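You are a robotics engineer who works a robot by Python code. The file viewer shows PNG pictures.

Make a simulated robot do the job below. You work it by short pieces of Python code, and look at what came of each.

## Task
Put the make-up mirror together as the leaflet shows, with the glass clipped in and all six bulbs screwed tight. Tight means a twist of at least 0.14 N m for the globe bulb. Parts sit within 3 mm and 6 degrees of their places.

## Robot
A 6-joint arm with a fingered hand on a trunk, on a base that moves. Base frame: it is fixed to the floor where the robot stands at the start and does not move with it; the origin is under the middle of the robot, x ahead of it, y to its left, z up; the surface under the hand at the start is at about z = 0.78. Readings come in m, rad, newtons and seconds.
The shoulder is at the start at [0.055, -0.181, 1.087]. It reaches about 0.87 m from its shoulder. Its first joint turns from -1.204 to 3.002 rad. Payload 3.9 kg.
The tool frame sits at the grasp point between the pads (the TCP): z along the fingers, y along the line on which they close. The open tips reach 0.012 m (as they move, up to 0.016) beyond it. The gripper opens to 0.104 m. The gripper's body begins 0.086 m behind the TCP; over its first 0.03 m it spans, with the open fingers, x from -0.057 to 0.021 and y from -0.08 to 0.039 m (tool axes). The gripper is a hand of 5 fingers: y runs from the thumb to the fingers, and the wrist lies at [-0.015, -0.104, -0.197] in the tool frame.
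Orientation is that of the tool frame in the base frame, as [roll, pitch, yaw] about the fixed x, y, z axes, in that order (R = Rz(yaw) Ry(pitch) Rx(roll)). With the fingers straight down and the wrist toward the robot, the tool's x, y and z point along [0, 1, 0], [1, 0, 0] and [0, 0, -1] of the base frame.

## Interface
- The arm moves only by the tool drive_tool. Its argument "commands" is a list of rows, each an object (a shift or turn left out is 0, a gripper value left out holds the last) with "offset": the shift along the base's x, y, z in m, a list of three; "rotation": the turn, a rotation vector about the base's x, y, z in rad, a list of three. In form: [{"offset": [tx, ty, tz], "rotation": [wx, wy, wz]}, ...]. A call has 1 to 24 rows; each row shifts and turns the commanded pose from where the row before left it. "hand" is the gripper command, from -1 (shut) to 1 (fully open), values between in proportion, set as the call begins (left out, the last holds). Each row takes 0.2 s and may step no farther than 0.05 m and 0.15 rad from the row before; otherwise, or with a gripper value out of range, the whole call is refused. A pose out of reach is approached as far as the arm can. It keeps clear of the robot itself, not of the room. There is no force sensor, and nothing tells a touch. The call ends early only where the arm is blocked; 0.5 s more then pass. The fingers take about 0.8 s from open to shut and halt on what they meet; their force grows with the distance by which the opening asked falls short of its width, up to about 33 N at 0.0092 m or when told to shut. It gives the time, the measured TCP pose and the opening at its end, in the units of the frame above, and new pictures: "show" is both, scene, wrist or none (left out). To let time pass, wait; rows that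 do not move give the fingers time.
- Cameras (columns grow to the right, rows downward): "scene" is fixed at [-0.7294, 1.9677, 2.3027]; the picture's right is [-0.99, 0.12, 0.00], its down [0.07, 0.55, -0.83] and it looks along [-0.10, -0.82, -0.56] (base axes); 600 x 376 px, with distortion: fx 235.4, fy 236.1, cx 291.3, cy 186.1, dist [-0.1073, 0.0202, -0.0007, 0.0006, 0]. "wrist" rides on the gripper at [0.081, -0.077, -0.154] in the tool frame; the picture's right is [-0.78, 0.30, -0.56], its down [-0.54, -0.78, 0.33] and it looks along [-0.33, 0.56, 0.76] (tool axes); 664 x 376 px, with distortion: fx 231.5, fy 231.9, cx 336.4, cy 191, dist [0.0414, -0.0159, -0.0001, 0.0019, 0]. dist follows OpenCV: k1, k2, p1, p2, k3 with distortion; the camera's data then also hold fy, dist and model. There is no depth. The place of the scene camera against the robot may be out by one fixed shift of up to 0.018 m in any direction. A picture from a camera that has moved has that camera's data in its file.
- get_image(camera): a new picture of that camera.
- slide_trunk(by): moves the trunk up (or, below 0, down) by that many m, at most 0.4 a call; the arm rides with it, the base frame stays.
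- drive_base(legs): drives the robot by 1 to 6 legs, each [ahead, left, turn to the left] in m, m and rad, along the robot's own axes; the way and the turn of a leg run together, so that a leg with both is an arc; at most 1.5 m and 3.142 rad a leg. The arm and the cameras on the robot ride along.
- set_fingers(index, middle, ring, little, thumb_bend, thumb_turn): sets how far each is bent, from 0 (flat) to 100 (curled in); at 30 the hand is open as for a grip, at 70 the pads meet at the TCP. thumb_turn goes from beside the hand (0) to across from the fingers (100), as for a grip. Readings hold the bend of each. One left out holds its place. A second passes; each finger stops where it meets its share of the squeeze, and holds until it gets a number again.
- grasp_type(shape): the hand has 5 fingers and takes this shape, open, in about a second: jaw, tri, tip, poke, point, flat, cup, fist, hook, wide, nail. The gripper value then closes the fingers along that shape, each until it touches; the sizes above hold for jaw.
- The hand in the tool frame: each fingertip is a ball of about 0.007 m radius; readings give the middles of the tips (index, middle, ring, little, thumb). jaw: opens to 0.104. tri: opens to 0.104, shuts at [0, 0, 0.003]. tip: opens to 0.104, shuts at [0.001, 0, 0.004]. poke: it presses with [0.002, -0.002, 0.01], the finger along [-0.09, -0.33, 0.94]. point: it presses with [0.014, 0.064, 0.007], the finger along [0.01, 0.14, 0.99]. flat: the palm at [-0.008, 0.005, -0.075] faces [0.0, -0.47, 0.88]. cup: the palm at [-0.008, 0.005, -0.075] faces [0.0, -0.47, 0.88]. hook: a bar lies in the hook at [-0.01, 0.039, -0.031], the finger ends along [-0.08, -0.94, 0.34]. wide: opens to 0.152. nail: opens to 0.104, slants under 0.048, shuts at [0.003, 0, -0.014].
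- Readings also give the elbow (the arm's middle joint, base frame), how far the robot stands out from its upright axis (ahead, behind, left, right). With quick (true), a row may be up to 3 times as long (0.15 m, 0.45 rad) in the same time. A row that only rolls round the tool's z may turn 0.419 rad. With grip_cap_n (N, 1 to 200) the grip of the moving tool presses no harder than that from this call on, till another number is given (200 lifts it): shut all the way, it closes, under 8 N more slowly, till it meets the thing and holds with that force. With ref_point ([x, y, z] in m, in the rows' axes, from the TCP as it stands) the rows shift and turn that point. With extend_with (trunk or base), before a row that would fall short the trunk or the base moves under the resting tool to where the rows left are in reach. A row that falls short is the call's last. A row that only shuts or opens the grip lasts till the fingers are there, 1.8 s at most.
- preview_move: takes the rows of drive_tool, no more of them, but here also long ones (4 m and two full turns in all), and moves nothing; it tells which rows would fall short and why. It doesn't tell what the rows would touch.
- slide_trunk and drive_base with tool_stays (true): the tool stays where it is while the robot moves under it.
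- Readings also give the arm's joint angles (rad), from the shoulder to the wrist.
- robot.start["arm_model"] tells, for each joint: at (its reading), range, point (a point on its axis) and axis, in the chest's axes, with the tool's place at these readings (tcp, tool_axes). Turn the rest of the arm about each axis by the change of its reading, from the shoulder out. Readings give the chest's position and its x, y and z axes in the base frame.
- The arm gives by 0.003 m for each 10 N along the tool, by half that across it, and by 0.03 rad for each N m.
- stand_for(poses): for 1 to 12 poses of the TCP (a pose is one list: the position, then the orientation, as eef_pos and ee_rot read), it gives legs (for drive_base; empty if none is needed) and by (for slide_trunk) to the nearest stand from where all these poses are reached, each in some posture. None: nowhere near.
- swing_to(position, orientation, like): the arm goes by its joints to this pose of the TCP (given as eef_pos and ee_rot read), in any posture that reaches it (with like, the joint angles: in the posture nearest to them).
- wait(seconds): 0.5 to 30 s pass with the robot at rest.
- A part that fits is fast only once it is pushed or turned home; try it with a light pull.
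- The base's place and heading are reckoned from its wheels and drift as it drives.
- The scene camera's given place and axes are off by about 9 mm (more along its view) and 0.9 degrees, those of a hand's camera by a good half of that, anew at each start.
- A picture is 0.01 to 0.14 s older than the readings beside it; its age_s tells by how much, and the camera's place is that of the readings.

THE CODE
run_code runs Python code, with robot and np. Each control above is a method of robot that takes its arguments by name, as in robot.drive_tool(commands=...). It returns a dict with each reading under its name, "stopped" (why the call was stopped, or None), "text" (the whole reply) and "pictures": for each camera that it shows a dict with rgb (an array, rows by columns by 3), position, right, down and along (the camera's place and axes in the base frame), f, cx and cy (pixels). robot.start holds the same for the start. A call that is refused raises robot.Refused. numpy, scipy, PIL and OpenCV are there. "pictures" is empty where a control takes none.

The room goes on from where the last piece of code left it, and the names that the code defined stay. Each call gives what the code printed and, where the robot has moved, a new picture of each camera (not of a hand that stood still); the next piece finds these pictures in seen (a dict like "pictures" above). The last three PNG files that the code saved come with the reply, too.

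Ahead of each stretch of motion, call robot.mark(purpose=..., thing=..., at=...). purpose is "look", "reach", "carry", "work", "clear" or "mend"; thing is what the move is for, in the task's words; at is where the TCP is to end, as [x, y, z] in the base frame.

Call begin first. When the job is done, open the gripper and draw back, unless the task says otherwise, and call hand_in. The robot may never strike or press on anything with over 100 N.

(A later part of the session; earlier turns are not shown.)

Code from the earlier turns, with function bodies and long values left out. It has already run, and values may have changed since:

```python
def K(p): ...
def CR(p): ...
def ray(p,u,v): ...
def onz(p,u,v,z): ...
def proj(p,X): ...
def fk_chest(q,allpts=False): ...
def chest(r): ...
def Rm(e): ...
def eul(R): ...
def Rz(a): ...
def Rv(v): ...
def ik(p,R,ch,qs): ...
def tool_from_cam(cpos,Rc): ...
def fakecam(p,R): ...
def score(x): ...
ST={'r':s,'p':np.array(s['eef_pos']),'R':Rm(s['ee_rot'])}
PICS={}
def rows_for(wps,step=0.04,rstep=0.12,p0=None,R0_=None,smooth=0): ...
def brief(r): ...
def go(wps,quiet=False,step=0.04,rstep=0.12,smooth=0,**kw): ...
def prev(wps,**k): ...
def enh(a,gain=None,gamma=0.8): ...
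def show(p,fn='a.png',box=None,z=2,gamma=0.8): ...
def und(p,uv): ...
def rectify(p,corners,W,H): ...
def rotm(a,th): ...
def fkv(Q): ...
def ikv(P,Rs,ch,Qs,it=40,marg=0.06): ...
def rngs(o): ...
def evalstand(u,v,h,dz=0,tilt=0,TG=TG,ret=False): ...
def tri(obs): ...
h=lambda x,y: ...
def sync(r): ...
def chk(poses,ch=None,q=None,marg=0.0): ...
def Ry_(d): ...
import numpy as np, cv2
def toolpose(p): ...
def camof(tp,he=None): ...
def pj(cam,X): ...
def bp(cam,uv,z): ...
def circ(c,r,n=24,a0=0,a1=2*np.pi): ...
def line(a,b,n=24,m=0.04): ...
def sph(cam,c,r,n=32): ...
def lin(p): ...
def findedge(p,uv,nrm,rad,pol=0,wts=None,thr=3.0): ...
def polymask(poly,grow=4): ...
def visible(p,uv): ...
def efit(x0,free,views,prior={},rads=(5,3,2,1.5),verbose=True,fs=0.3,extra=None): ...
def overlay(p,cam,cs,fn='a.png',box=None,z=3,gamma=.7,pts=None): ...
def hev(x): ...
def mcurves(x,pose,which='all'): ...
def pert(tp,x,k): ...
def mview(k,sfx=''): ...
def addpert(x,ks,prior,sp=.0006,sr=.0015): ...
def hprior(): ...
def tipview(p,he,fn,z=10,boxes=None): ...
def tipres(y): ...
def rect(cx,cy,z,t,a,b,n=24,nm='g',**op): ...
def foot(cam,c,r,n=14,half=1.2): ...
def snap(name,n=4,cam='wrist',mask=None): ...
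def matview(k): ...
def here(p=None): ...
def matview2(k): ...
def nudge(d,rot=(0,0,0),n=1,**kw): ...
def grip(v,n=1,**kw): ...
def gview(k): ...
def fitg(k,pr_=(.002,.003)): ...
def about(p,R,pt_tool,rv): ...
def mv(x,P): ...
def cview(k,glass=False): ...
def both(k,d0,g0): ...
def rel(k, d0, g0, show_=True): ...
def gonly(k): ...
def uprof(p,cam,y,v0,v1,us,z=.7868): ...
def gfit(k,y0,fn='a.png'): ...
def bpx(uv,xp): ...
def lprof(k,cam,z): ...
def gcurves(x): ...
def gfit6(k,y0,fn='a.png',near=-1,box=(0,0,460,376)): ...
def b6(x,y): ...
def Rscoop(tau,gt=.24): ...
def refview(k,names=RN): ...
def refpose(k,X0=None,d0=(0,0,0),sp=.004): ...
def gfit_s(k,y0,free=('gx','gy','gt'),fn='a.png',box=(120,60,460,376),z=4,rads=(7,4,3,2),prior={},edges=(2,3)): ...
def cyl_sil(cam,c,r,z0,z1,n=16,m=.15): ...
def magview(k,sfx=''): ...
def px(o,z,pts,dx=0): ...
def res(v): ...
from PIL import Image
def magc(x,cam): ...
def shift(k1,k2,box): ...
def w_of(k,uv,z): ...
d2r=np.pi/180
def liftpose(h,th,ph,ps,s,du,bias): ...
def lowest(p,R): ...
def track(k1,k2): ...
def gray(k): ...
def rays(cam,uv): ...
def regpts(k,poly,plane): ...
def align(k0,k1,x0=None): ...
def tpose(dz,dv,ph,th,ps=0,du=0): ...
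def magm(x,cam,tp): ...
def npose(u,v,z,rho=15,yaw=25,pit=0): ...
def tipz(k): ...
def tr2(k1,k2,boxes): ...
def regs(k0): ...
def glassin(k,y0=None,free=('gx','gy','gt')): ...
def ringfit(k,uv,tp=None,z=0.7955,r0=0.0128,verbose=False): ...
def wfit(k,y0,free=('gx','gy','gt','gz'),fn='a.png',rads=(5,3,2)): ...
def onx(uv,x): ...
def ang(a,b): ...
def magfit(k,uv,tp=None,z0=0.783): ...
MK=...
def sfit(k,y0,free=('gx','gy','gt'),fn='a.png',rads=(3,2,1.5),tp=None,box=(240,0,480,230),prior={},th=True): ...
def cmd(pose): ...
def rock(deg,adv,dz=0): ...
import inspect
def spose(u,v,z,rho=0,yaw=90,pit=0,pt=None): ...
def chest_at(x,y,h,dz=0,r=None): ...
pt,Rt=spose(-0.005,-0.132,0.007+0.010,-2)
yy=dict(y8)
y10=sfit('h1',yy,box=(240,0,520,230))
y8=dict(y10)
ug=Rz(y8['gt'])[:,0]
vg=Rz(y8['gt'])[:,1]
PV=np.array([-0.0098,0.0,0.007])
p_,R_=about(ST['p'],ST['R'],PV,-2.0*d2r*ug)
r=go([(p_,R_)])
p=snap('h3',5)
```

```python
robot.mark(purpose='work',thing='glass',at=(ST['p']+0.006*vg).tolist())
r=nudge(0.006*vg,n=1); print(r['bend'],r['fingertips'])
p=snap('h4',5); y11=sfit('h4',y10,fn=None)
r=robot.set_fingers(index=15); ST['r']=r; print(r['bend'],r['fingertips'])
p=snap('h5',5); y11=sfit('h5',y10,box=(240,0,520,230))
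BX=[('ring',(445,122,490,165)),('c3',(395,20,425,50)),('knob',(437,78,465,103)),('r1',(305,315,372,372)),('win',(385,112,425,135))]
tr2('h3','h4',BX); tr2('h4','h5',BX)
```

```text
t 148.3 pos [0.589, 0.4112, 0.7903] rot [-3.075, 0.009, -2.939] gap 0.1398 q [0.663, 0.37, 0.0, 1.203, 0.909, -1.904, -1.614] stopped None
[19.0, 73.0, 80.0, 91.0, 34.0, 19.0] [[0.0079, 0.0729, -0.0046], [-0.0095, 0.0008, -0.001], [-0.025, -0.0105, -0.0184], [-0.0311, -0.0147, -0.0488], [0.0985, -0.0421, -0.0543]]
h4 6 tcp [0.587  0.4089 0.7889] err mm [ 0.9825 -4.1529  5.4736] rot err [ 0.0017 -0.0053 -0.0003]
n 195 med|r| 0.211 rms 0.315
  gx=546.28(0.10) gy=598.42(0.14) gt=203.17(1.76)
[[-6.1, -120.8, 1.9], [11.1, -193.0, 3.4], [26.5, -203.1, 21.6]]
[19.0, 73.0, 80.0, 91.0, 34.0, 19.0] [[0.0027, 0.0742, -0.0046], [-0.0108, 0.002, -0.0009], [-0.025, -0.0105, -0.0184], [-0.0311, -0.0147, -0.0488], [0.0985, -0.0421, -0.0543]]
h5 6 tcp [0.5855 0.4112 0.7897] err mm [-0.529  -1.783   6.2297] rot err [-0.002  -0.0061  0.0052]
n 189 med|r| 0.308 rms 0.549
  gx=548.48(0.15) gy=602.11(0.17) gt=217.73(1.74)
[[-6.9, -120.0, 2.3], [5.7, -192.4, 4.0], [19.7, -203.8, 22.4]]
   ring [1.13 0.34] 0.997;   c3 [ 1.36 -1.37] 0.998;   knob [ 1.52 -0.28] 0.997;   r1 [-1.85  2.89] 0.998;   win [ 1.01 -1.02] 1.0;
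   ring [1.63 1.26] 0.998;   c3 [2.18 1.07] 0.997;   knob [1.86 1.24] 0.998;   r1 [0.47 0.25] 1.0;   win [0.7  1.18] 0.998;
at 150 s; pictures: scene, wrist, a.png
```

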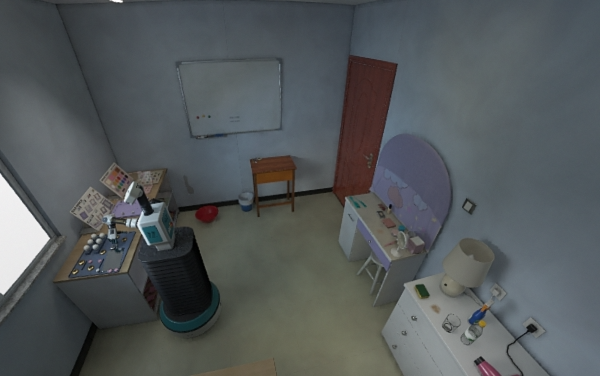

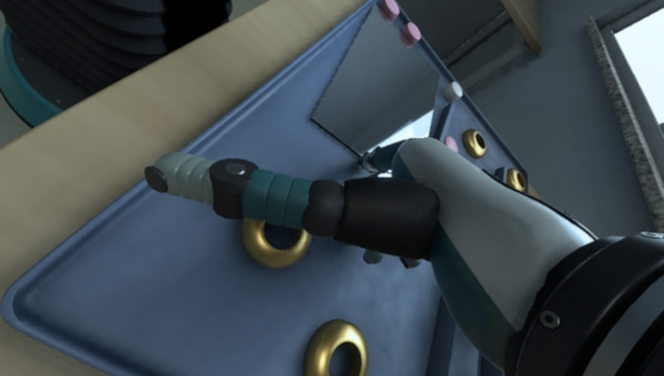

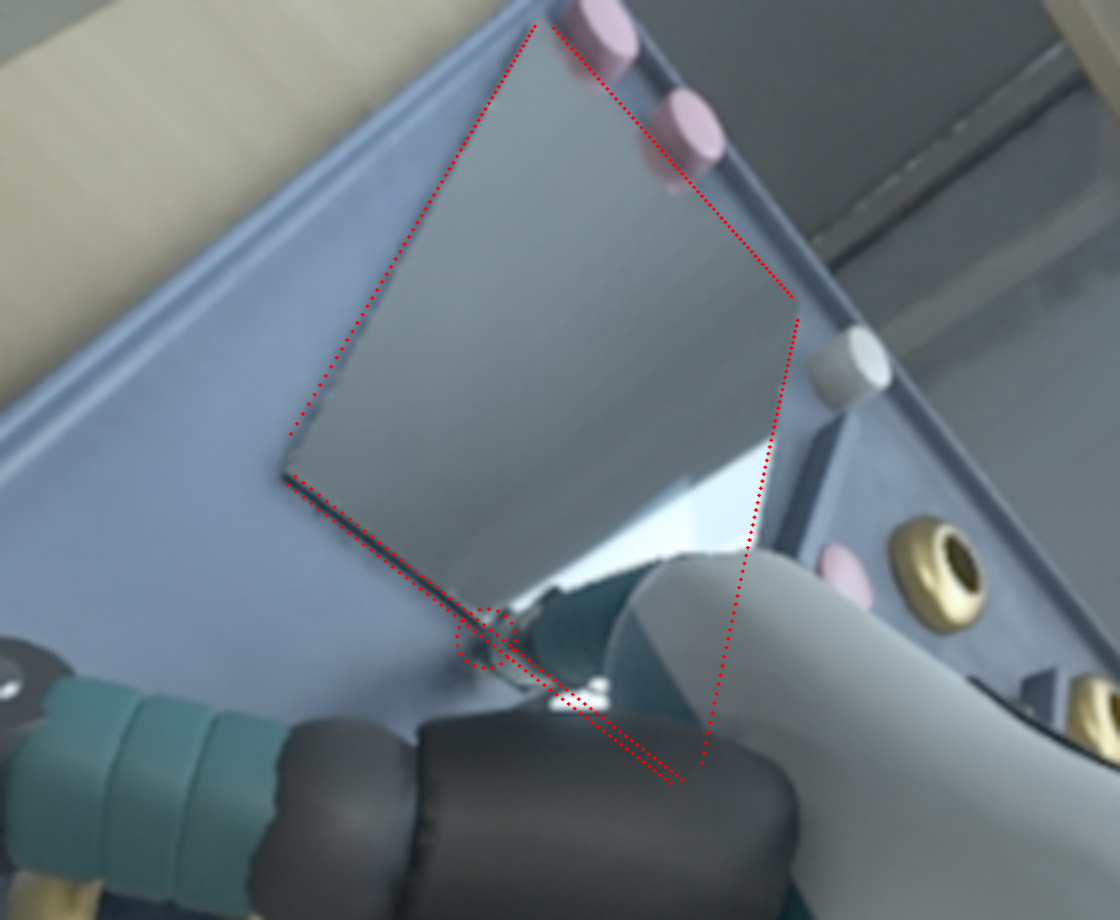

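```python
ims=[]
for k in ['h3','h4','h5']:
    ims.append(show(PICS[k],'t.png',box=(350,0,470,110),z=5,gamma=.7))
Image.fromarray(np.hstack(ims)).save('a.png')
ims=[]
for k in ['h3','h4','h5']:
    ims.append(show(PICS[k],'t.png',box=(335,125,405,190),z=8,gamma=.6))
Image.fromarray(np.hstack(ims)).save('b.png')
y12=sfit('h5',y11,fn='c.png',rads=(5,3,2,1.5),box=(240,0,520,230))
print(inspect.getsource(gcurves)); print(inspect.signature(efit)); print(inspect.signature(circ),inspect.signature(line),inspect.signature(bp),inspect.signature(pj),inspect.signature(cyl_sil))
```

```text
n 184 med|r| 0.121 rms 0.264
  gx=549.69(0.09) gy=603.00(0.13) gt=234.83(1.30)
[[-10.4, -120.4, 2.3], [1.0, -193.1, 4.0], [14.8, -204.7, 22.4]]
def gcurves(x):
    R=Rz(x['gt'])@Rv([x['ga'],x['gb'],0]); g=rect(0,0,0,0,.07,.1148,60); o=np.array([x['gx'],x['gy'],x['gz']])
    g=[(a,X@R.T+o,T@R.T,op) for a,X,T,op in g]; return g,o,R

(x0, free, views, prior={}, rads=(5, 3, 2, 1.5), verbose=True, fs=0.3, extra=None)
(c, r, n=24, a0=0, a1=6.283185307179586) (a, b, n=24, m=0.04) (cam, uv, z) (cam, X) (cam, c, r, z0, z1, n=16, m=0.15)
at 150 s; pictures: t.png, b.png, c.png
```

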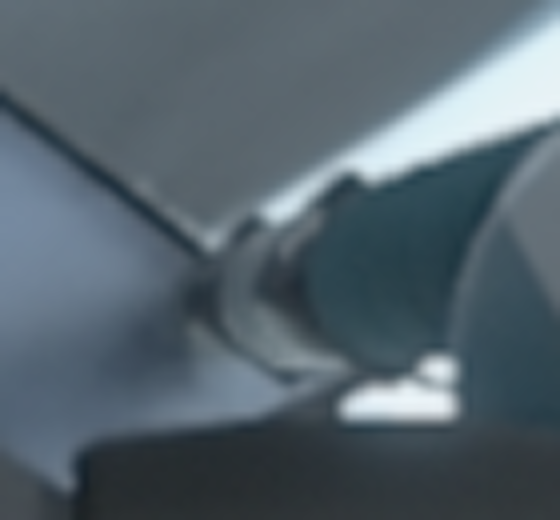

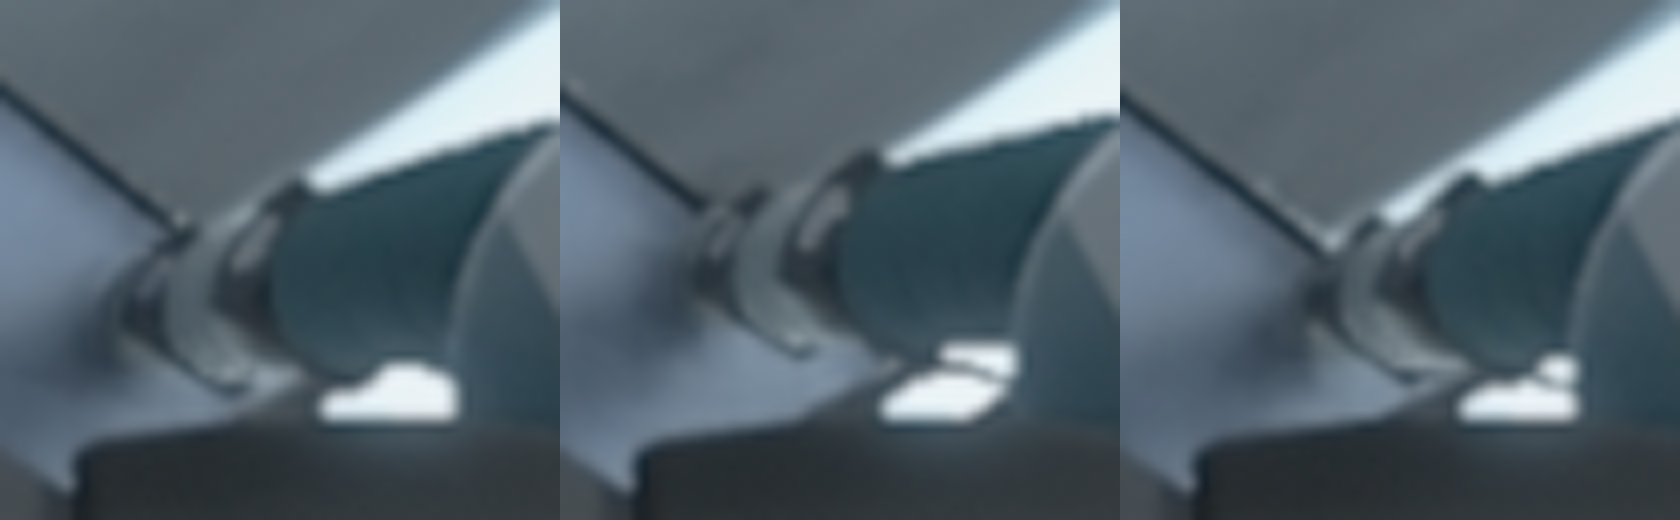

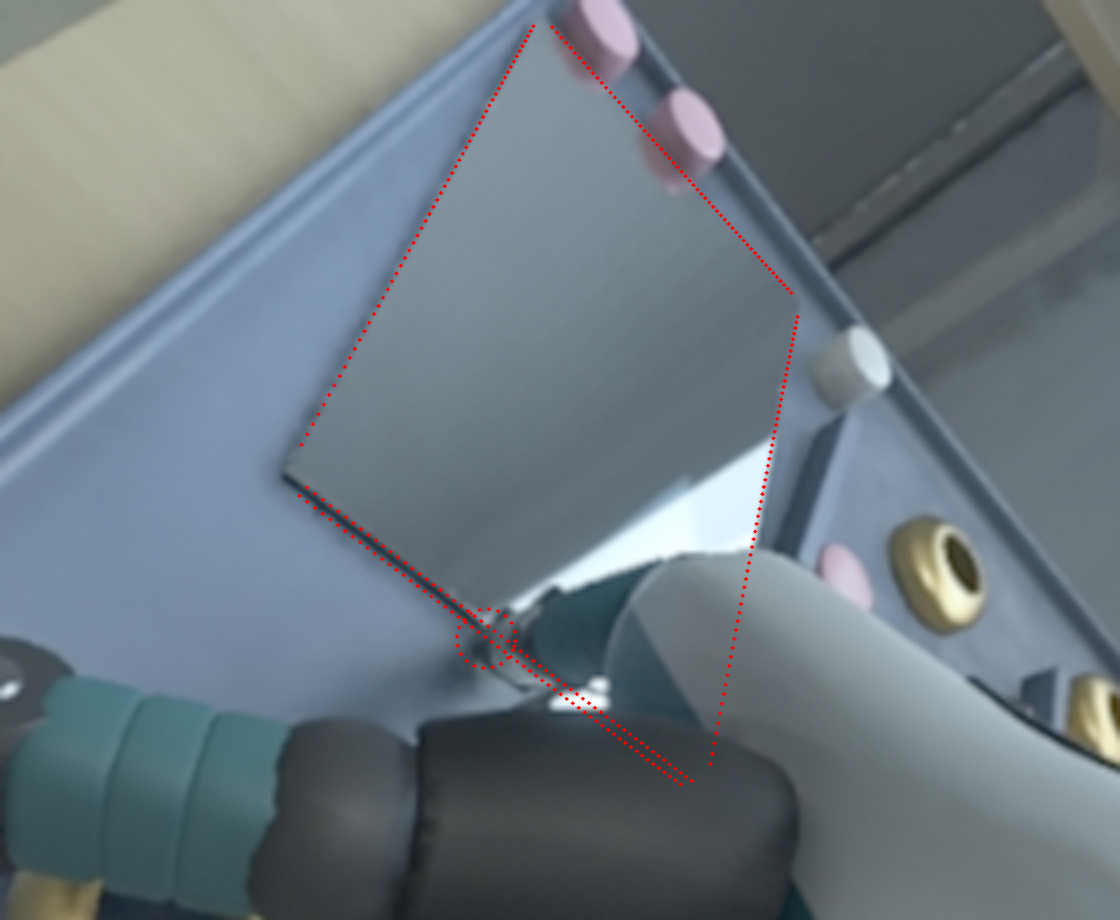

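```python
def crop(p,box,z,gamma=.7):
    a=p['rgb'][box[1]:box[3],box[0]:box[2]]; return cv2.resize(enh(a,gamma=gamma),None,fx=z,fy=z,interpolation=cv2.INTER_CUBIC)
Image.fromarray(np.hstack([crop(PICS[k],(360,0,440,70),7) for k in ['h1','h3','h5']])).save('a.png')
def topview(p,o,th,ur,vr,z,res=0.0004,tp=None):
    cam=camof(tp or toolpose(p)); us=np.arange(ur[1],ur[0],-res); vs=np.arange(vr[1],vr[0],-res)
    U,V=np.meshgrid(us,vs,indexing='ij'); R=Rz(th); X=np.stack([U,V,0*U],-1)@R.T+[o[0],o[1],z]
    uv=pj(cam,X.reshape(-1,3)).reshape(*U.shape,2).astype(np.float32)
    return cv2.remap(p['rgb'].astype(np.float32),uv[...,0],uv[...,1],cv2.INTER_CUBIC)
a=topview(PICS['h5'],(y12['gx'],y12['gy']),y12['gt'],(-.11,.13),(-.2,.18),0.7865,res=.0003)
b=topview(PICS['h5'],(y12['gx'],y12['gy']),y12['gt'],(-.11,.13),(-.2,.18),0.7935,res=.0003)
def grid(a,ur,vr,res,st=0.02):
    a=enh(a,gamma=.7).copy()
    for u in np.arange(np.ceil(ur[0]/st)*st,ur[1],st):
        for v in np.arange(np.ceil(vr[0]/st)*st,vr[1],st):
            cv2.circle(a,(int(round((vr[1]-v)/res)),int(round((ur[1]-u)/res))),2 if abs(u)>1e-6 and abs(v)>1e-6 else 3,(255,0,0) if abs(u)>1e-6 and abs(v)>1e-6 else (255,255,0),-1)
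    return a
Image.fromarray(grid(a,(-.11,.13),(-.2,.18),.0003)).save('b.png'); Image.fromarray(grid(b,(-.11,.13),(-.2,.18),.0003)).save('c.png')
```

```text
at 150 s; pictures: a.png, b.png, c.png
```

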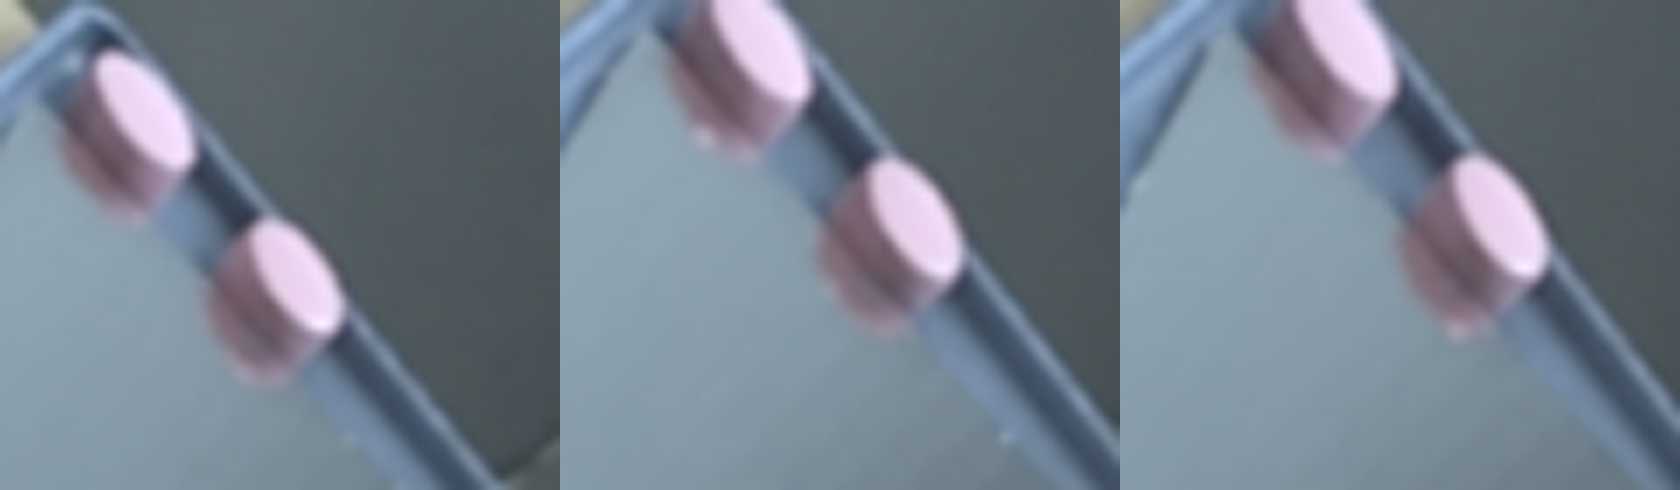

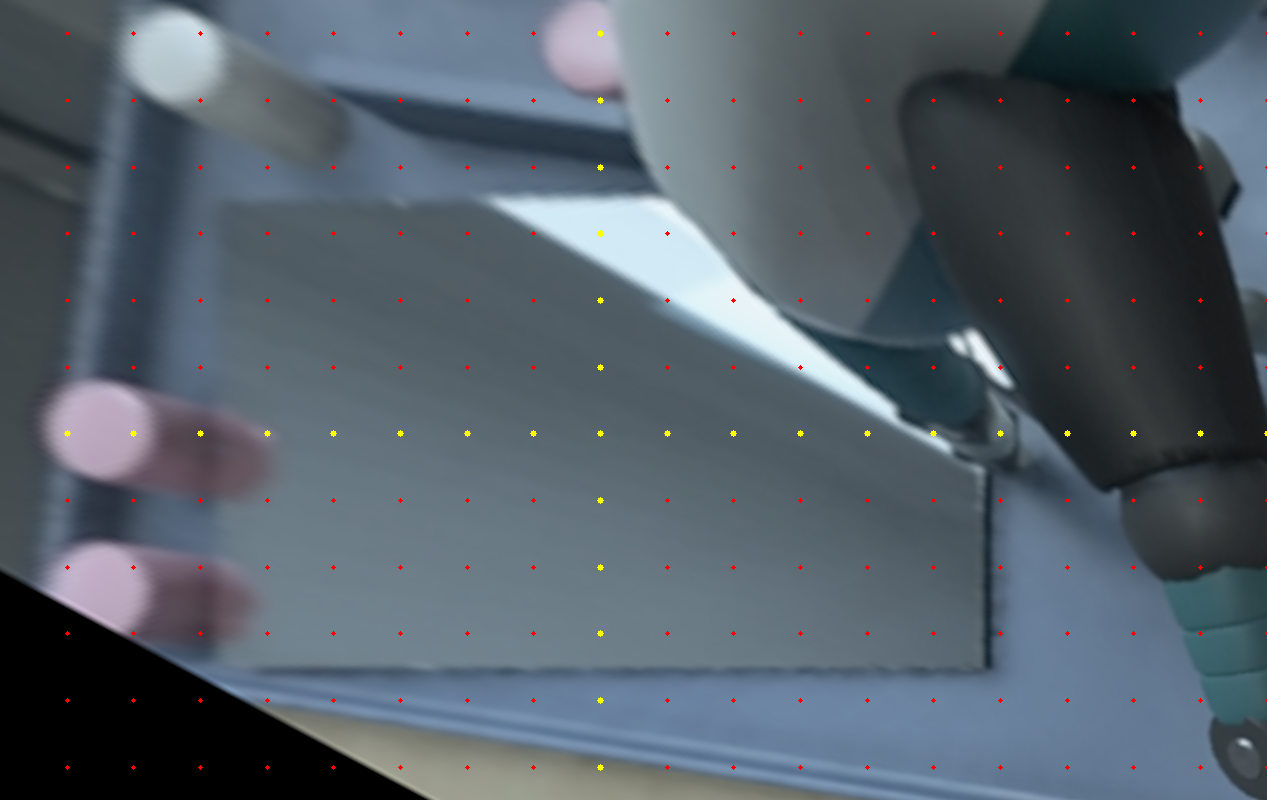

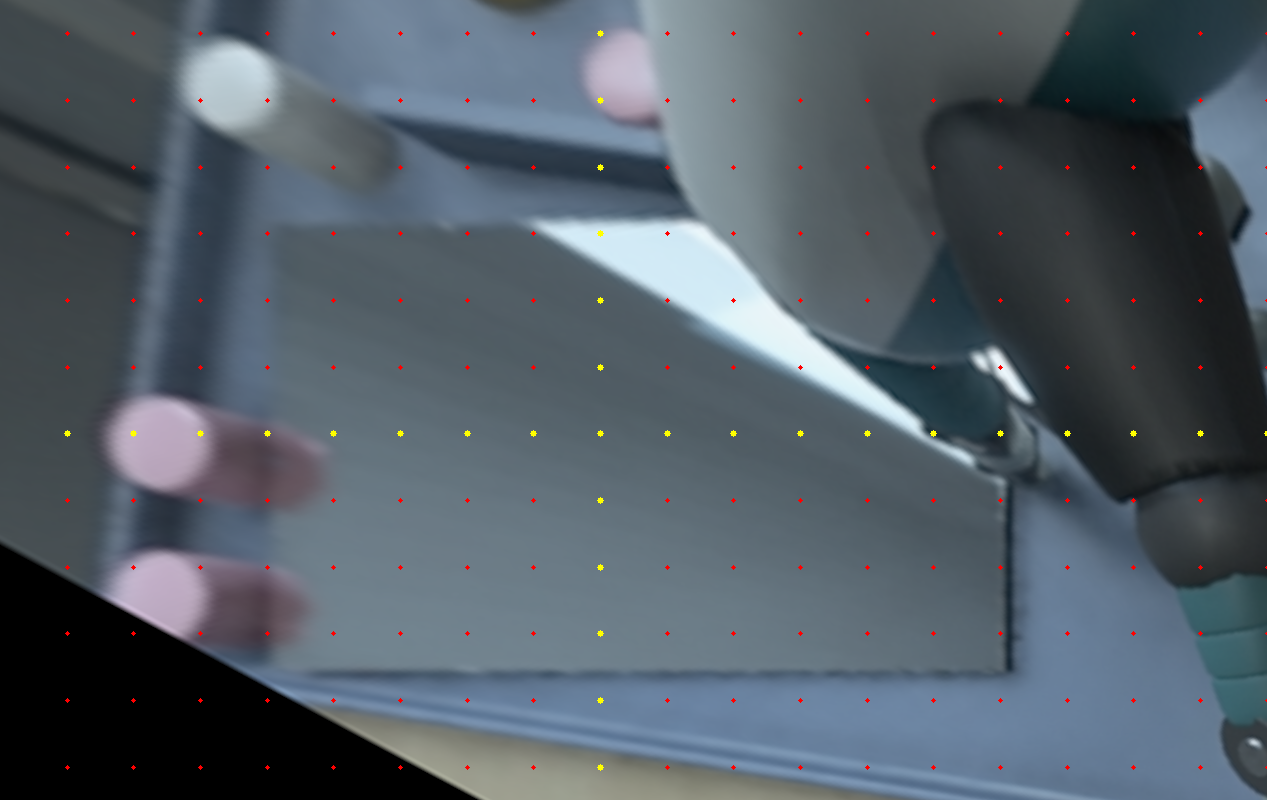

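```python
Pc0,Rc0=ST['p'].copy(),ST['R'].copy()
def rock(deg,adv=0,dz=0,du=0):
    p_,R_=about(Pc0,Rc0,PV,deg*d2r*ug); return p_+adv*vg+du*ug+[0,0,dz],R_
r=go([rock(-1.8)]); print(r['bend'],r['fingertips'][:2])
snap('h6',4); y13=sfit('h6',y12,fn=None,rads=(4,3,2,1.5))
r=go([rock(3.0)],rstep=0.045); print(r['bend'],r['fingertips'][:2])
snap('h7',4); y14=sfit('h7',y13,fn=None,rads=(4,3,2,1.5))
O=(y12['gx'],y12['gy']); T=y12['gt']; UR=(-.09,.11); VR=(-.17,.15)
Image.fromarray(np.vstack([grid(topview(PICS[k],O,T,UR,VR,0.7855,res=.0005),UR,VR,.0005) for k in ['h5','h6','h7']])).save('a.png')
Image.fromarray(np.hstack([crop(PICS[k],(295,95,415,195),5,.6) for k in ['h6','h7']])).save('b.png')
```

```text
t 150.5 pos [0.5892, 0.4122, 0.7911] rot [-3.038, 0.011, -2.94] gap 0.1374 q [0.66, 0.354, 0.0, 1.223, 0.864, -1.906, -1.607] stopped None
  err mm [ 3.2315 -1.0454  7.6761] rad [-0.0001 -0.0112  0.0006]
[15.0, 72.0, 80.0, 91.0, 34.0, 19.0] [[0.0169, 0.0771, -0.0072], [-0.0097, 0.0035, -0.0007]]
h6 4 tcp [0.5863 0.4108 0.7901] err mm [ 0.3569 -2.4405  6.6633] rot err [-0.0024 -0.0005 -0.0012]
n 181 med|r| 0.194 rms 0.327
  gx=550.28(0.10) gy=607.16(0.13) gt=237.57(1.45)
[[-25.1, -121.3, 2.8], [-1.3, -196.1, 3.9], [13.5, -208.8, 23.0]]
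t 151.9 pos [0.5894, 0.4142, 0.7918] rot [-3.127, 0.009, -2.945] gap 0.1423 q [0.679, 0.386, 0.0, 1.162, 0.969, -1.899, -1.62] stopped None
  err mm [3.3146 1.5281 8.3412] rad [ 0.0046 -0.0083 -0.0043]
[14.0, 72.0, 80.0, 91.0, 34.0, 19.0] [[0.0097, 0.0794, -0.0082], [-0.0122, 0.0033, -0.0005]]
h7 5 tcp [0.5864 0.4128 0.7899] err mm [0.3027 0.1016 6.4474] rot err [ 0.002  -0.0031 -0.0058]
n 184 med|r| 0.229 rms 0.409
  gx=549.23(0.10) gy=605.91(0.16) gt=235.18(1.46)
[[-15.4, -116.6, 10.3], [3.5, -193.7, 3.9], [15.6, -207.7, 22.1]]
at 152 s; pictures: scene, wrist, a.png, b.png
```

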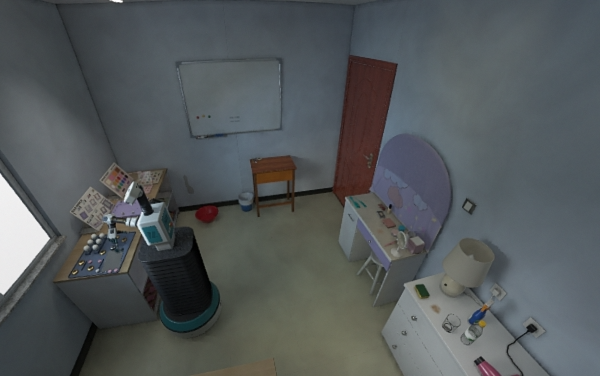

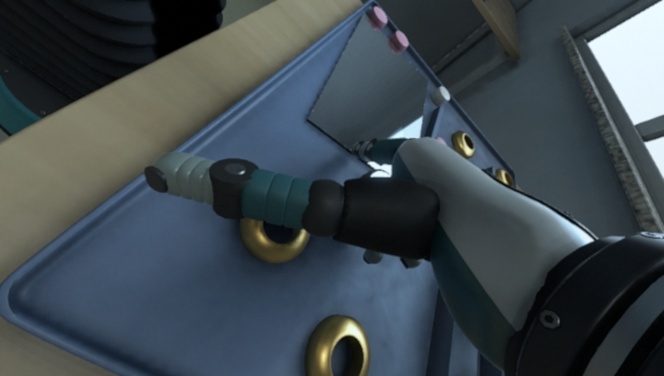

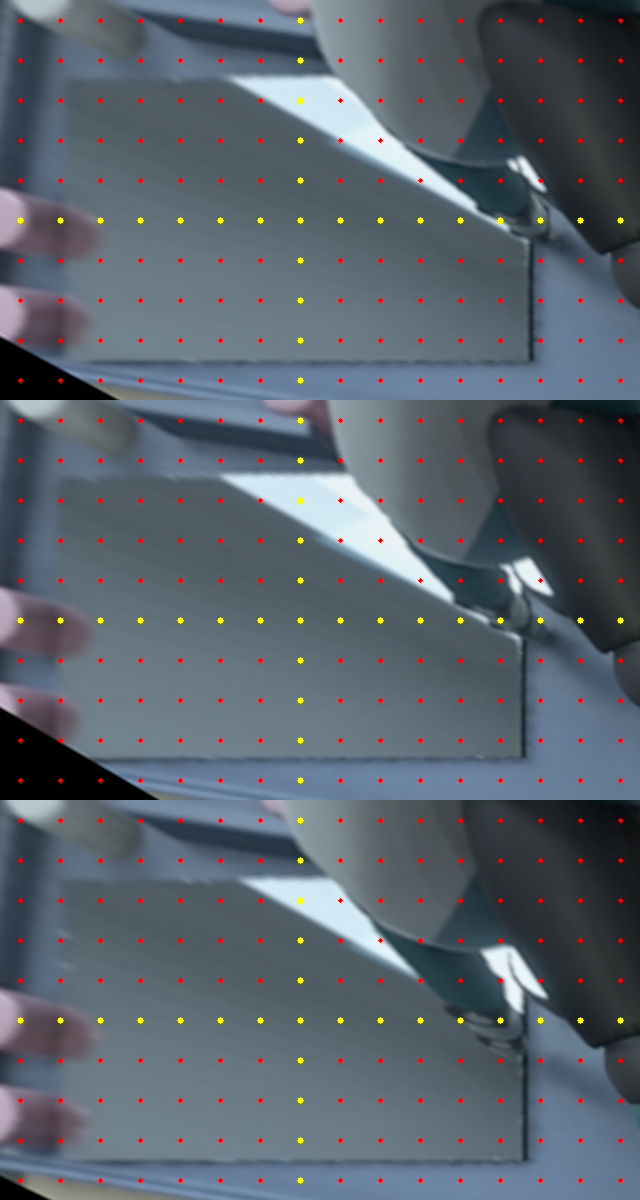

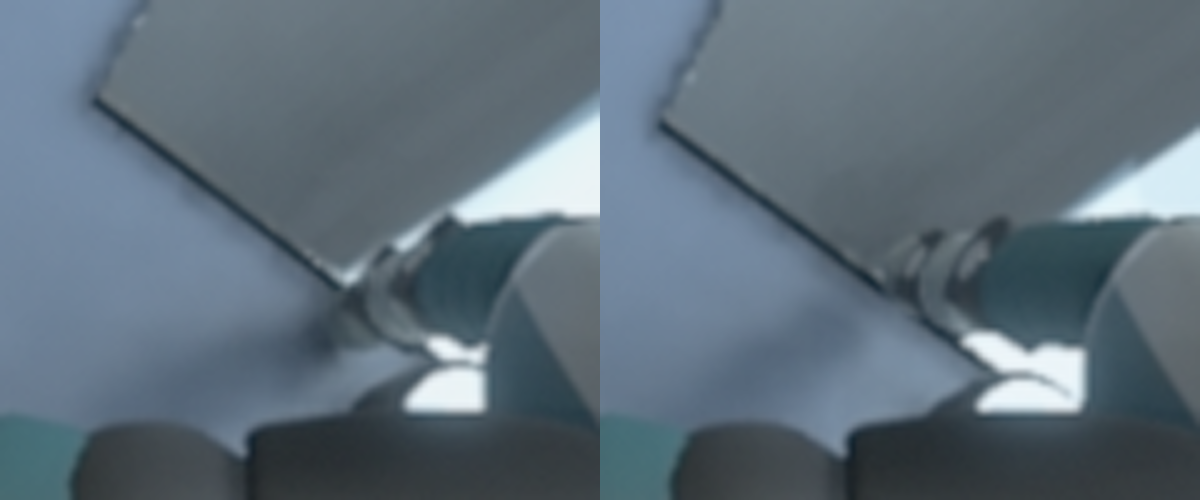

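```python
for k,p in PICS.items():
    if 'r' in p and k[0] in 'gawn' and k not in('w0','n0'):
        r=p['r']
        try:
            t,R=toolpose(p); tips=np.array(r['fingertips'])@R.T+t
            print(k,r['time'],r['shape'],'gap',r['finger_gap'],'b',[int(b) for b in r['bend']],'tcp',t.round(4),'rpy',(np.array(r['ee_rot'])/d2r).round(0),'tipz',((tips[:,2]-.78)*1000).round(1))
        except Exception as e: print(k,e)
ims=[crop(PICS[k],(200,80,480,330),2,.65) for k in ['w1','w2','w3','w4','w5','w6','w7','w8','w9']]
Image.fromarray(np.vstack([np.hstack(ims[i:i+3]) for i in (0,3,6)])).save('a.png')
```

```text
g1 14.5 wide gap 0.1515 b [14, 16, 13, 0, 0, 100] tcp [0.5311 0.4319 0.9421] rpy [-180.    0.   97.] tipz [175.4 174.8 178.3 198.9 177.3]
g2 16.1 wide gap 0.1457 b [17, 18, 15, 5, 0, 100] tcp [0.5405 0.5424 0.8029] rpy [-180.    0.   97.] tipz [33.8 33.1 36.1 54.8 35. ]
g3 17.4 wide gap 0.1461 b [17, 18, 15, 4, 0, 100] tcp [0.5417 0.543  0.7825] rpy [-180.    0.   97.] tipz [13.5 12.7 15.8 35.7 14.6]
g4 19.3 wide gap 0.132 b [24, 23, 23, 22, 0, 100] tcp [0.5375 0.5404 0.7854] rpy [-180.    0.   97.] tipz [10.  10.4 11.1 27.9 12.4]
g5 20.9 wide gap 0.1518 b [14, 16, 13, 1, 0, 100] tcp [0.5387 0.5418 0.7834] rpy [179.   0.  97.] tipz [18.4 17.8 20.5 40.9 16.4]
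g6 23.4 wide gap 0.1519 b [14, 16, 13, 1, 0, 100] tcp [0.5573 0.542  0.7809] rpy [177.   0.  97.] tipz [18.8 18.2 22.2 39.8 12.4]
g7 24.8 wide gap 0.1468 b [19, 18, 16, 9, 0, 100] tcp [0.5547 0.54   0.7785] rpy [180.   0.  97.] tipz [ 7.8  9.  11.8 29.9 11.8]
g8 25.3 wide gap 0.1431 b [22, 20, 16, 9, 0, 100] tcp [0.5543 0.542  0.7826] rpy [-180.    0.   97.] tipz [ 8.3 11.  15.  33.2 13.8]
g9 27.7 wide gap 0.1516 b [14, 16, 13, 0, 0, 100] tcp [0.5174 0.3989 0.8006] rpy [-173.    7.   97.] tipz [25.4 24.9 31.5 53.7 44.8]
g10 30.8 wide gap 0.1516 b [14, 16, 13, 0, 0, 100] tcp [0.5467 0.4275 0.7876] rpy [-174.    7.   97.] tipz [11.5 12.  18.6 40.8 31.7]
g11 32.5 wide gap 0.1515 b [14, 16, 13, 0, 0, 100] tcp [0.5555 0.4392 0.7872] rpy [-174.    7.   97.] tipz [11.  11.9 18.5 40.8 31.1]
g12 34.9 wide gap 0.1441 b [18, 18, 16, 3, 0, 100] tcp [0.5482 0.5598 0.7949] rpy [-180.    1.  104.] tipz [24.7 24.2 28.9 49.2 25.7]
g13 36.3 wide gap 0.1442 b [17, 19, 16, 3, 0, 100] tcp [0.5518 0.5583 0.7826] rpy [-180.    1.  104.] tipz [12.4 11.8 16.6 36.9 14.8]
g14 37.5 wide gap 0.1442 b [17, 18, 16, 3, 0, 100] tcp [0.5611 0.5081 0.796 ] rpy [180.   0. 104.] tipz [26.7 26.1 30.8 50.9 26.5]
g15 38.8 wide gap 0.1447 b [17, 18, 16, 3, 0, 100] tcp [0.5633 0.5093 0.778 ] rpy [179.   1. 104.] tipz [ 9.   9.2 13.3 33.5  9.3]
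g16 40.3 wide gap 0.1353 b [22, 20, 22, 19, 0, 100] tcp [0.5621 0.5086 0.7819] rpy [179.   1. 104.] tipz [ 9.2 10.  10.6 28.   7.7]
g17 41.6 wide gap 0.1313 b [25, 23, 22, 23, 0, 100] tcp [0.5629 0.5101 0.7875] rpy [179.   0. 104.] tipz [11.5 13.3 16.  32.4 13.4]
g18 43.2 wide gap 0.1423 b [18, 19, 17, 4, 0, 100] tcp [0.5605 0.5089 0.7793] rpy [179.   0. 104.] tipz [10.4  9.4 12.  34.2  8.6]
g19 44.5 wide gap 0.1277 b [22, 22, 24, 29, 0, 100] tcp [0.5602 0.508  0.7848] rpy [178.   1. 104.] tipz [11.3 11.2 12.7 25.5  9.5]
g20 45.0 wide gap 0.1284 b [22, 22, 24, 29, 0, 100] tcp [0.5606 0.5081 0.7844] rpy [178.   0. 104.] tipz [11.4 11.4 12.9 26.2  8.6]
g21 47.5 wide gap 0.1434 b [18, 18, 16, 8, 0, 100] tcp [0.5596 0.508  0.7796] rpy [179.  -3. 104.] tipz [11.2 11.4 11.7 29.1  8.9]
g22 48.8 wide gap 0.1304 b [22, 20, 21, 23, 0, 100] tcp [0.5616 0.5073 0.784 ] rpy [179.  -3. 104.] tipz [12.4 10.  13.  25.   9.4]
g23 50.1 wide gap 0.1297 b [22, 21, 21, 24, 0, 100] tcp [0.5619 0.5096 0.7855] rpy [179.  -3. 104.] tipz [13.2 10.7 13.3 26.8  9.9]
g24 51.2 wide gap 0.1253 b [25, 23, 22, 28, 0, 100] tcp [0.5629 0.51   0.7889] rpy [180.  -3. 104.] tipz [12.5 11.6 14.5 27.7 13.2]
n1 56.4 nail gap 0.0399 b [65, 93, 95, 96, 44, 100] tcp [0.5809 0.4595 0.8395] rpy [180.   0.  70.] tipz [ 72.8 107.7 114.5 121.7  74.9]
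a1 80.3 tri gap 0.054 b [49, 48, 95, 96, 50, 100] tcp [0.652  0.3888 0.8667] rpy [180.   0. 102.] tipz [ 82.7  83.  141.5 148.4  84.6]
a2 82.0 tri gap 0.054 b [49, 48, 95, 96, 50, 100] tcp [0.6612 0.3963 0.7971] rpy [-180.    0.  102.] tipz [13.1 13.4 72.  78.8 15. ]
a3 84.1 tri gap 0.0357 b [54, 55, 100, 100, 55, 100] tcp [0.6626 0.396  0.7951] rpy [-180.    0.  102.] tipz [10.9 10.9 77.8 83.8 12.2]
a4 85.5 tri gap 0.0355 b [54, 55, 100, 100, 55, 100] tcp [0.5732 0.4344 0.7988] rpy [180.   0. 101.] tipz [14.6 15.2 85.  88.2 15.6]
a5 86.4 tri gap 0.0351 b [54, 55, 100, 100, 58, 100] tcp [0.5722 0.4416 0.7958] rpy [180.   0. 102.] tipz [11.6 11.6 82.1 85.3 12. ]
a6 88.7 tri gap 0.0321 b [56, 57, 100, 100, 58, 100] tcp [0.5623 0.4445 0.8119] rpy [174. -29.  82.] tipz [35.  27.2 77.3 73.5 26.9]
a7 90.5 tri gap 0.0319 b [56, 57, 100, 100, 55, 100] tcp [0.5718 0.4415 0.796 ] rpy [180.   0. 102.] tipz [11.4 13.2 82.3 85.6 13.5]
a8 91.2 tri gap 0.0312 b [56, 57, 100, 100, 58, 100] tcp [0.5709 0.446  0.7962] rpy [180.   0. 102.] tipz [12.5 12.1 82.5 85.7 13. ]
a9 91.9 tri gap 0.0311 b [56, 57, 100, 100, 58, 100] tcp [0.57   0.4466 0.7989] rpy [180.   0. 102.] tipz [14.6 14.7 85.1 88.3 15.7]
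a10 92.9 tri gap 0.0285 b [56, 60, 100, 100, 58, 100] tcp [0.5704 0.4483 0.7957] rpy [179.   0. 102.] tipz [11.7 13.3 81.8 85.  13.5]
a11 94.0 tri gap 0.026 b [57, 59, 100, 100, 58, 100] tcp [0.5657 0.4511 0.8012] rpy [163.  -6. 102.] tipz [25.9 22.4 80.6 82.3 12.7]
a12 97.2 tri gap 0.0671 b [45, 46, 95, 96, 43, 99] tcp [0.5404 0.4399 0.7961] rpy [180.   0. 100.] tipz [12.  12.  72.1 78.4 13.2]
n2 102.0 nail gap 0.0387 b [65, 93, 95, 96, 44, 100] tcp [0.5706 0.4869 0.8135] rpy [-165.    1.   11.] tipz [40.  79.9 89.  96.  55.1]
n3 103.9 fingers gap 0.0405 b [63, 72, 75, 77, 43, 100] tcp [0.5716 0.4874 0.8325] rpy [-165.    0.   11.] tipz [58.  63.2 70.4 83.2 74. ]
n4 105.2 fingers gap 0.0392 b [65, 23, 30, 47, 43, 100] tcp [0.5716 0.4875 0.8325] rpy [-165.    0.   11.] tipz [58.7 39.3 46.7 63.7 74. ]
n5 106.5 fingers gap 0.0392 b [65, 6, 6, 6, 44, 100] tcp [0.5715 0.4875 0.8325] rpy [-165.    0.   11.] tipz [58.7 40.1 47.  66.5 74. ]
n6 108.6 nail gap 0.0382 b [65, 93, 95, 96, 44, 100] tcp [0.5611 0.488  0.791 ] rpy [-165.    0.   36.] tipz [16.9 56.5 65.2 72.8 32.8]
n70 109.2 nail gap 0.0382 b [65, 93, 95, 96, 44, 100] tcp [0.5596 0.4905 0.7869] rpy [-165.    0.   36.] tipz [12.9 52.5 61.2 68.8 28.8]
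n71 109.9 nail gap 0.0382 b [65, 93, 95, 96, 44, 100] tcp [0.5603 0.4901 0.7855] rpy [-165.    0.   36.] tipz [11.5 51.  59.7 67.3 27.3]
n72 110.4 nail gap 0.0382 b [65, 93, 95, 96, 44, 100] tcp [0.5615 0.4908 0.7842] rpy [-165.    0.   36.] tipz [10.2 49.7 58.4 65.9 25.9]
n8 111.0 nail gap 0.0418 b [62, 93, 95, 96, 44, 100] tcp [0.5596 0.4987 0.7853] rpy [-165.    0.   35.] tipz [10.3 50.9 59.6 67.1 27. ]
n9 111.7 nail gap 0.0406 b [65, 93, 95, 96, 43, 100] tcp [0.5592 0.5046 0.7839] rpy [-165.    0.   36.] tipz [10.2 49.5 58.2 65.7 25.7]
n10 112.6 nail gap 0.0366 b [68, 93, 95, 96, 44, 100] tcp [0.5578 0.5064 0.7888] rpy [-165.    0.   36.] tipz [16.1 54.3 63.  70.6 30.1]
n11 113.7 nail gap 0.0386 b [67, 93, 95, 96, 44, 100] tcp [0.5604 0.4995 0.7829] rpy [-166.    0.   36.] tipz [10.5 48.5 57.1 64.7 24. ]
n12 114.6 nail gap 0.0363 b [70, 93, 95, 96, 44, 100] tcp [0.5647 0.4765 0.7813] rpy [-166.   -0.   36.] tipz [10.4 46.9 55.5 63.  22.4]
w1 118.9 wide gap 0.1354 b [21, 21, 19, 9, 0, 100] tcp [0.5536 0.5143 0.7953] rpy [-180.    3.   99.] tipz [21.5 22.2 25.7 47.7 22.6]
w2 119.6 wide gap 0.1354 b [21, 21, 19, 9, 0, 100] tcp [0.5579 0.5096 0.7874] rpy [-180.    3.   99.] tipz [13.4 14.2 17.7 39.8 14.8]
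w3 120.9 wide gap 0.1359 b [20, 21, 19, 10, 0, 100] tcp [0.5609 0.5109 0.7808] rpy [179.   3.  99.] tipz [ 9.6  9.7 12.5 34.4  6.8]
w4 121.8 wide gap 0.1375 b [20, 20, 23, 17, 0, 100] tcp [0.5587 0.5084 0.7814] rpy [-179.    3.   99.] tipz [ 8.3  9.8  8.4 28.5  9.7]
w5 122.4 wide gap 0.1371 b [20, 20, 22, 17, 0, 100] tcp [0.5604 0.5106 0.7814] rpy [-179.    4.   99.] tipz [ 8.3 10.8  8.9 28.9  9.5]
w6 122.9 wide gap 0.1371 b [20, 20, 22, 17, 0, 100] tcp [0.5602 0.509  0.7812] rpy [-179.    4.   99.] tipz [ 8.6 10.6  9.1 29.1  9.1]
w7 123.9 wide gap 0.1312 b [24, 23, 22, 15, 0, 100] tcp [0.5577 0.5114 0.7873] rpy [-180.    3.  100.] tipz [12.4 12.  14.7 35.8 12.1]
w8 125.9 wide gap 0.0685 b [46, 44, 44, 45, 42, 99] tcp [0.5404 0.453  0.8184] rpy [-180.    0.  100.] tipz [34.2 34.5 37.8 51.7 35.2]
w9 128.8 wide gap 0.0667 b [45, 45, 44, 45, 44, 99] tcp [0.609  0.4669 0.8344] rpy [-180.    0.  100.] tipz [50.6 50.3 53.8 67.7 51.3]
at 152 s; pictures: a.png
```

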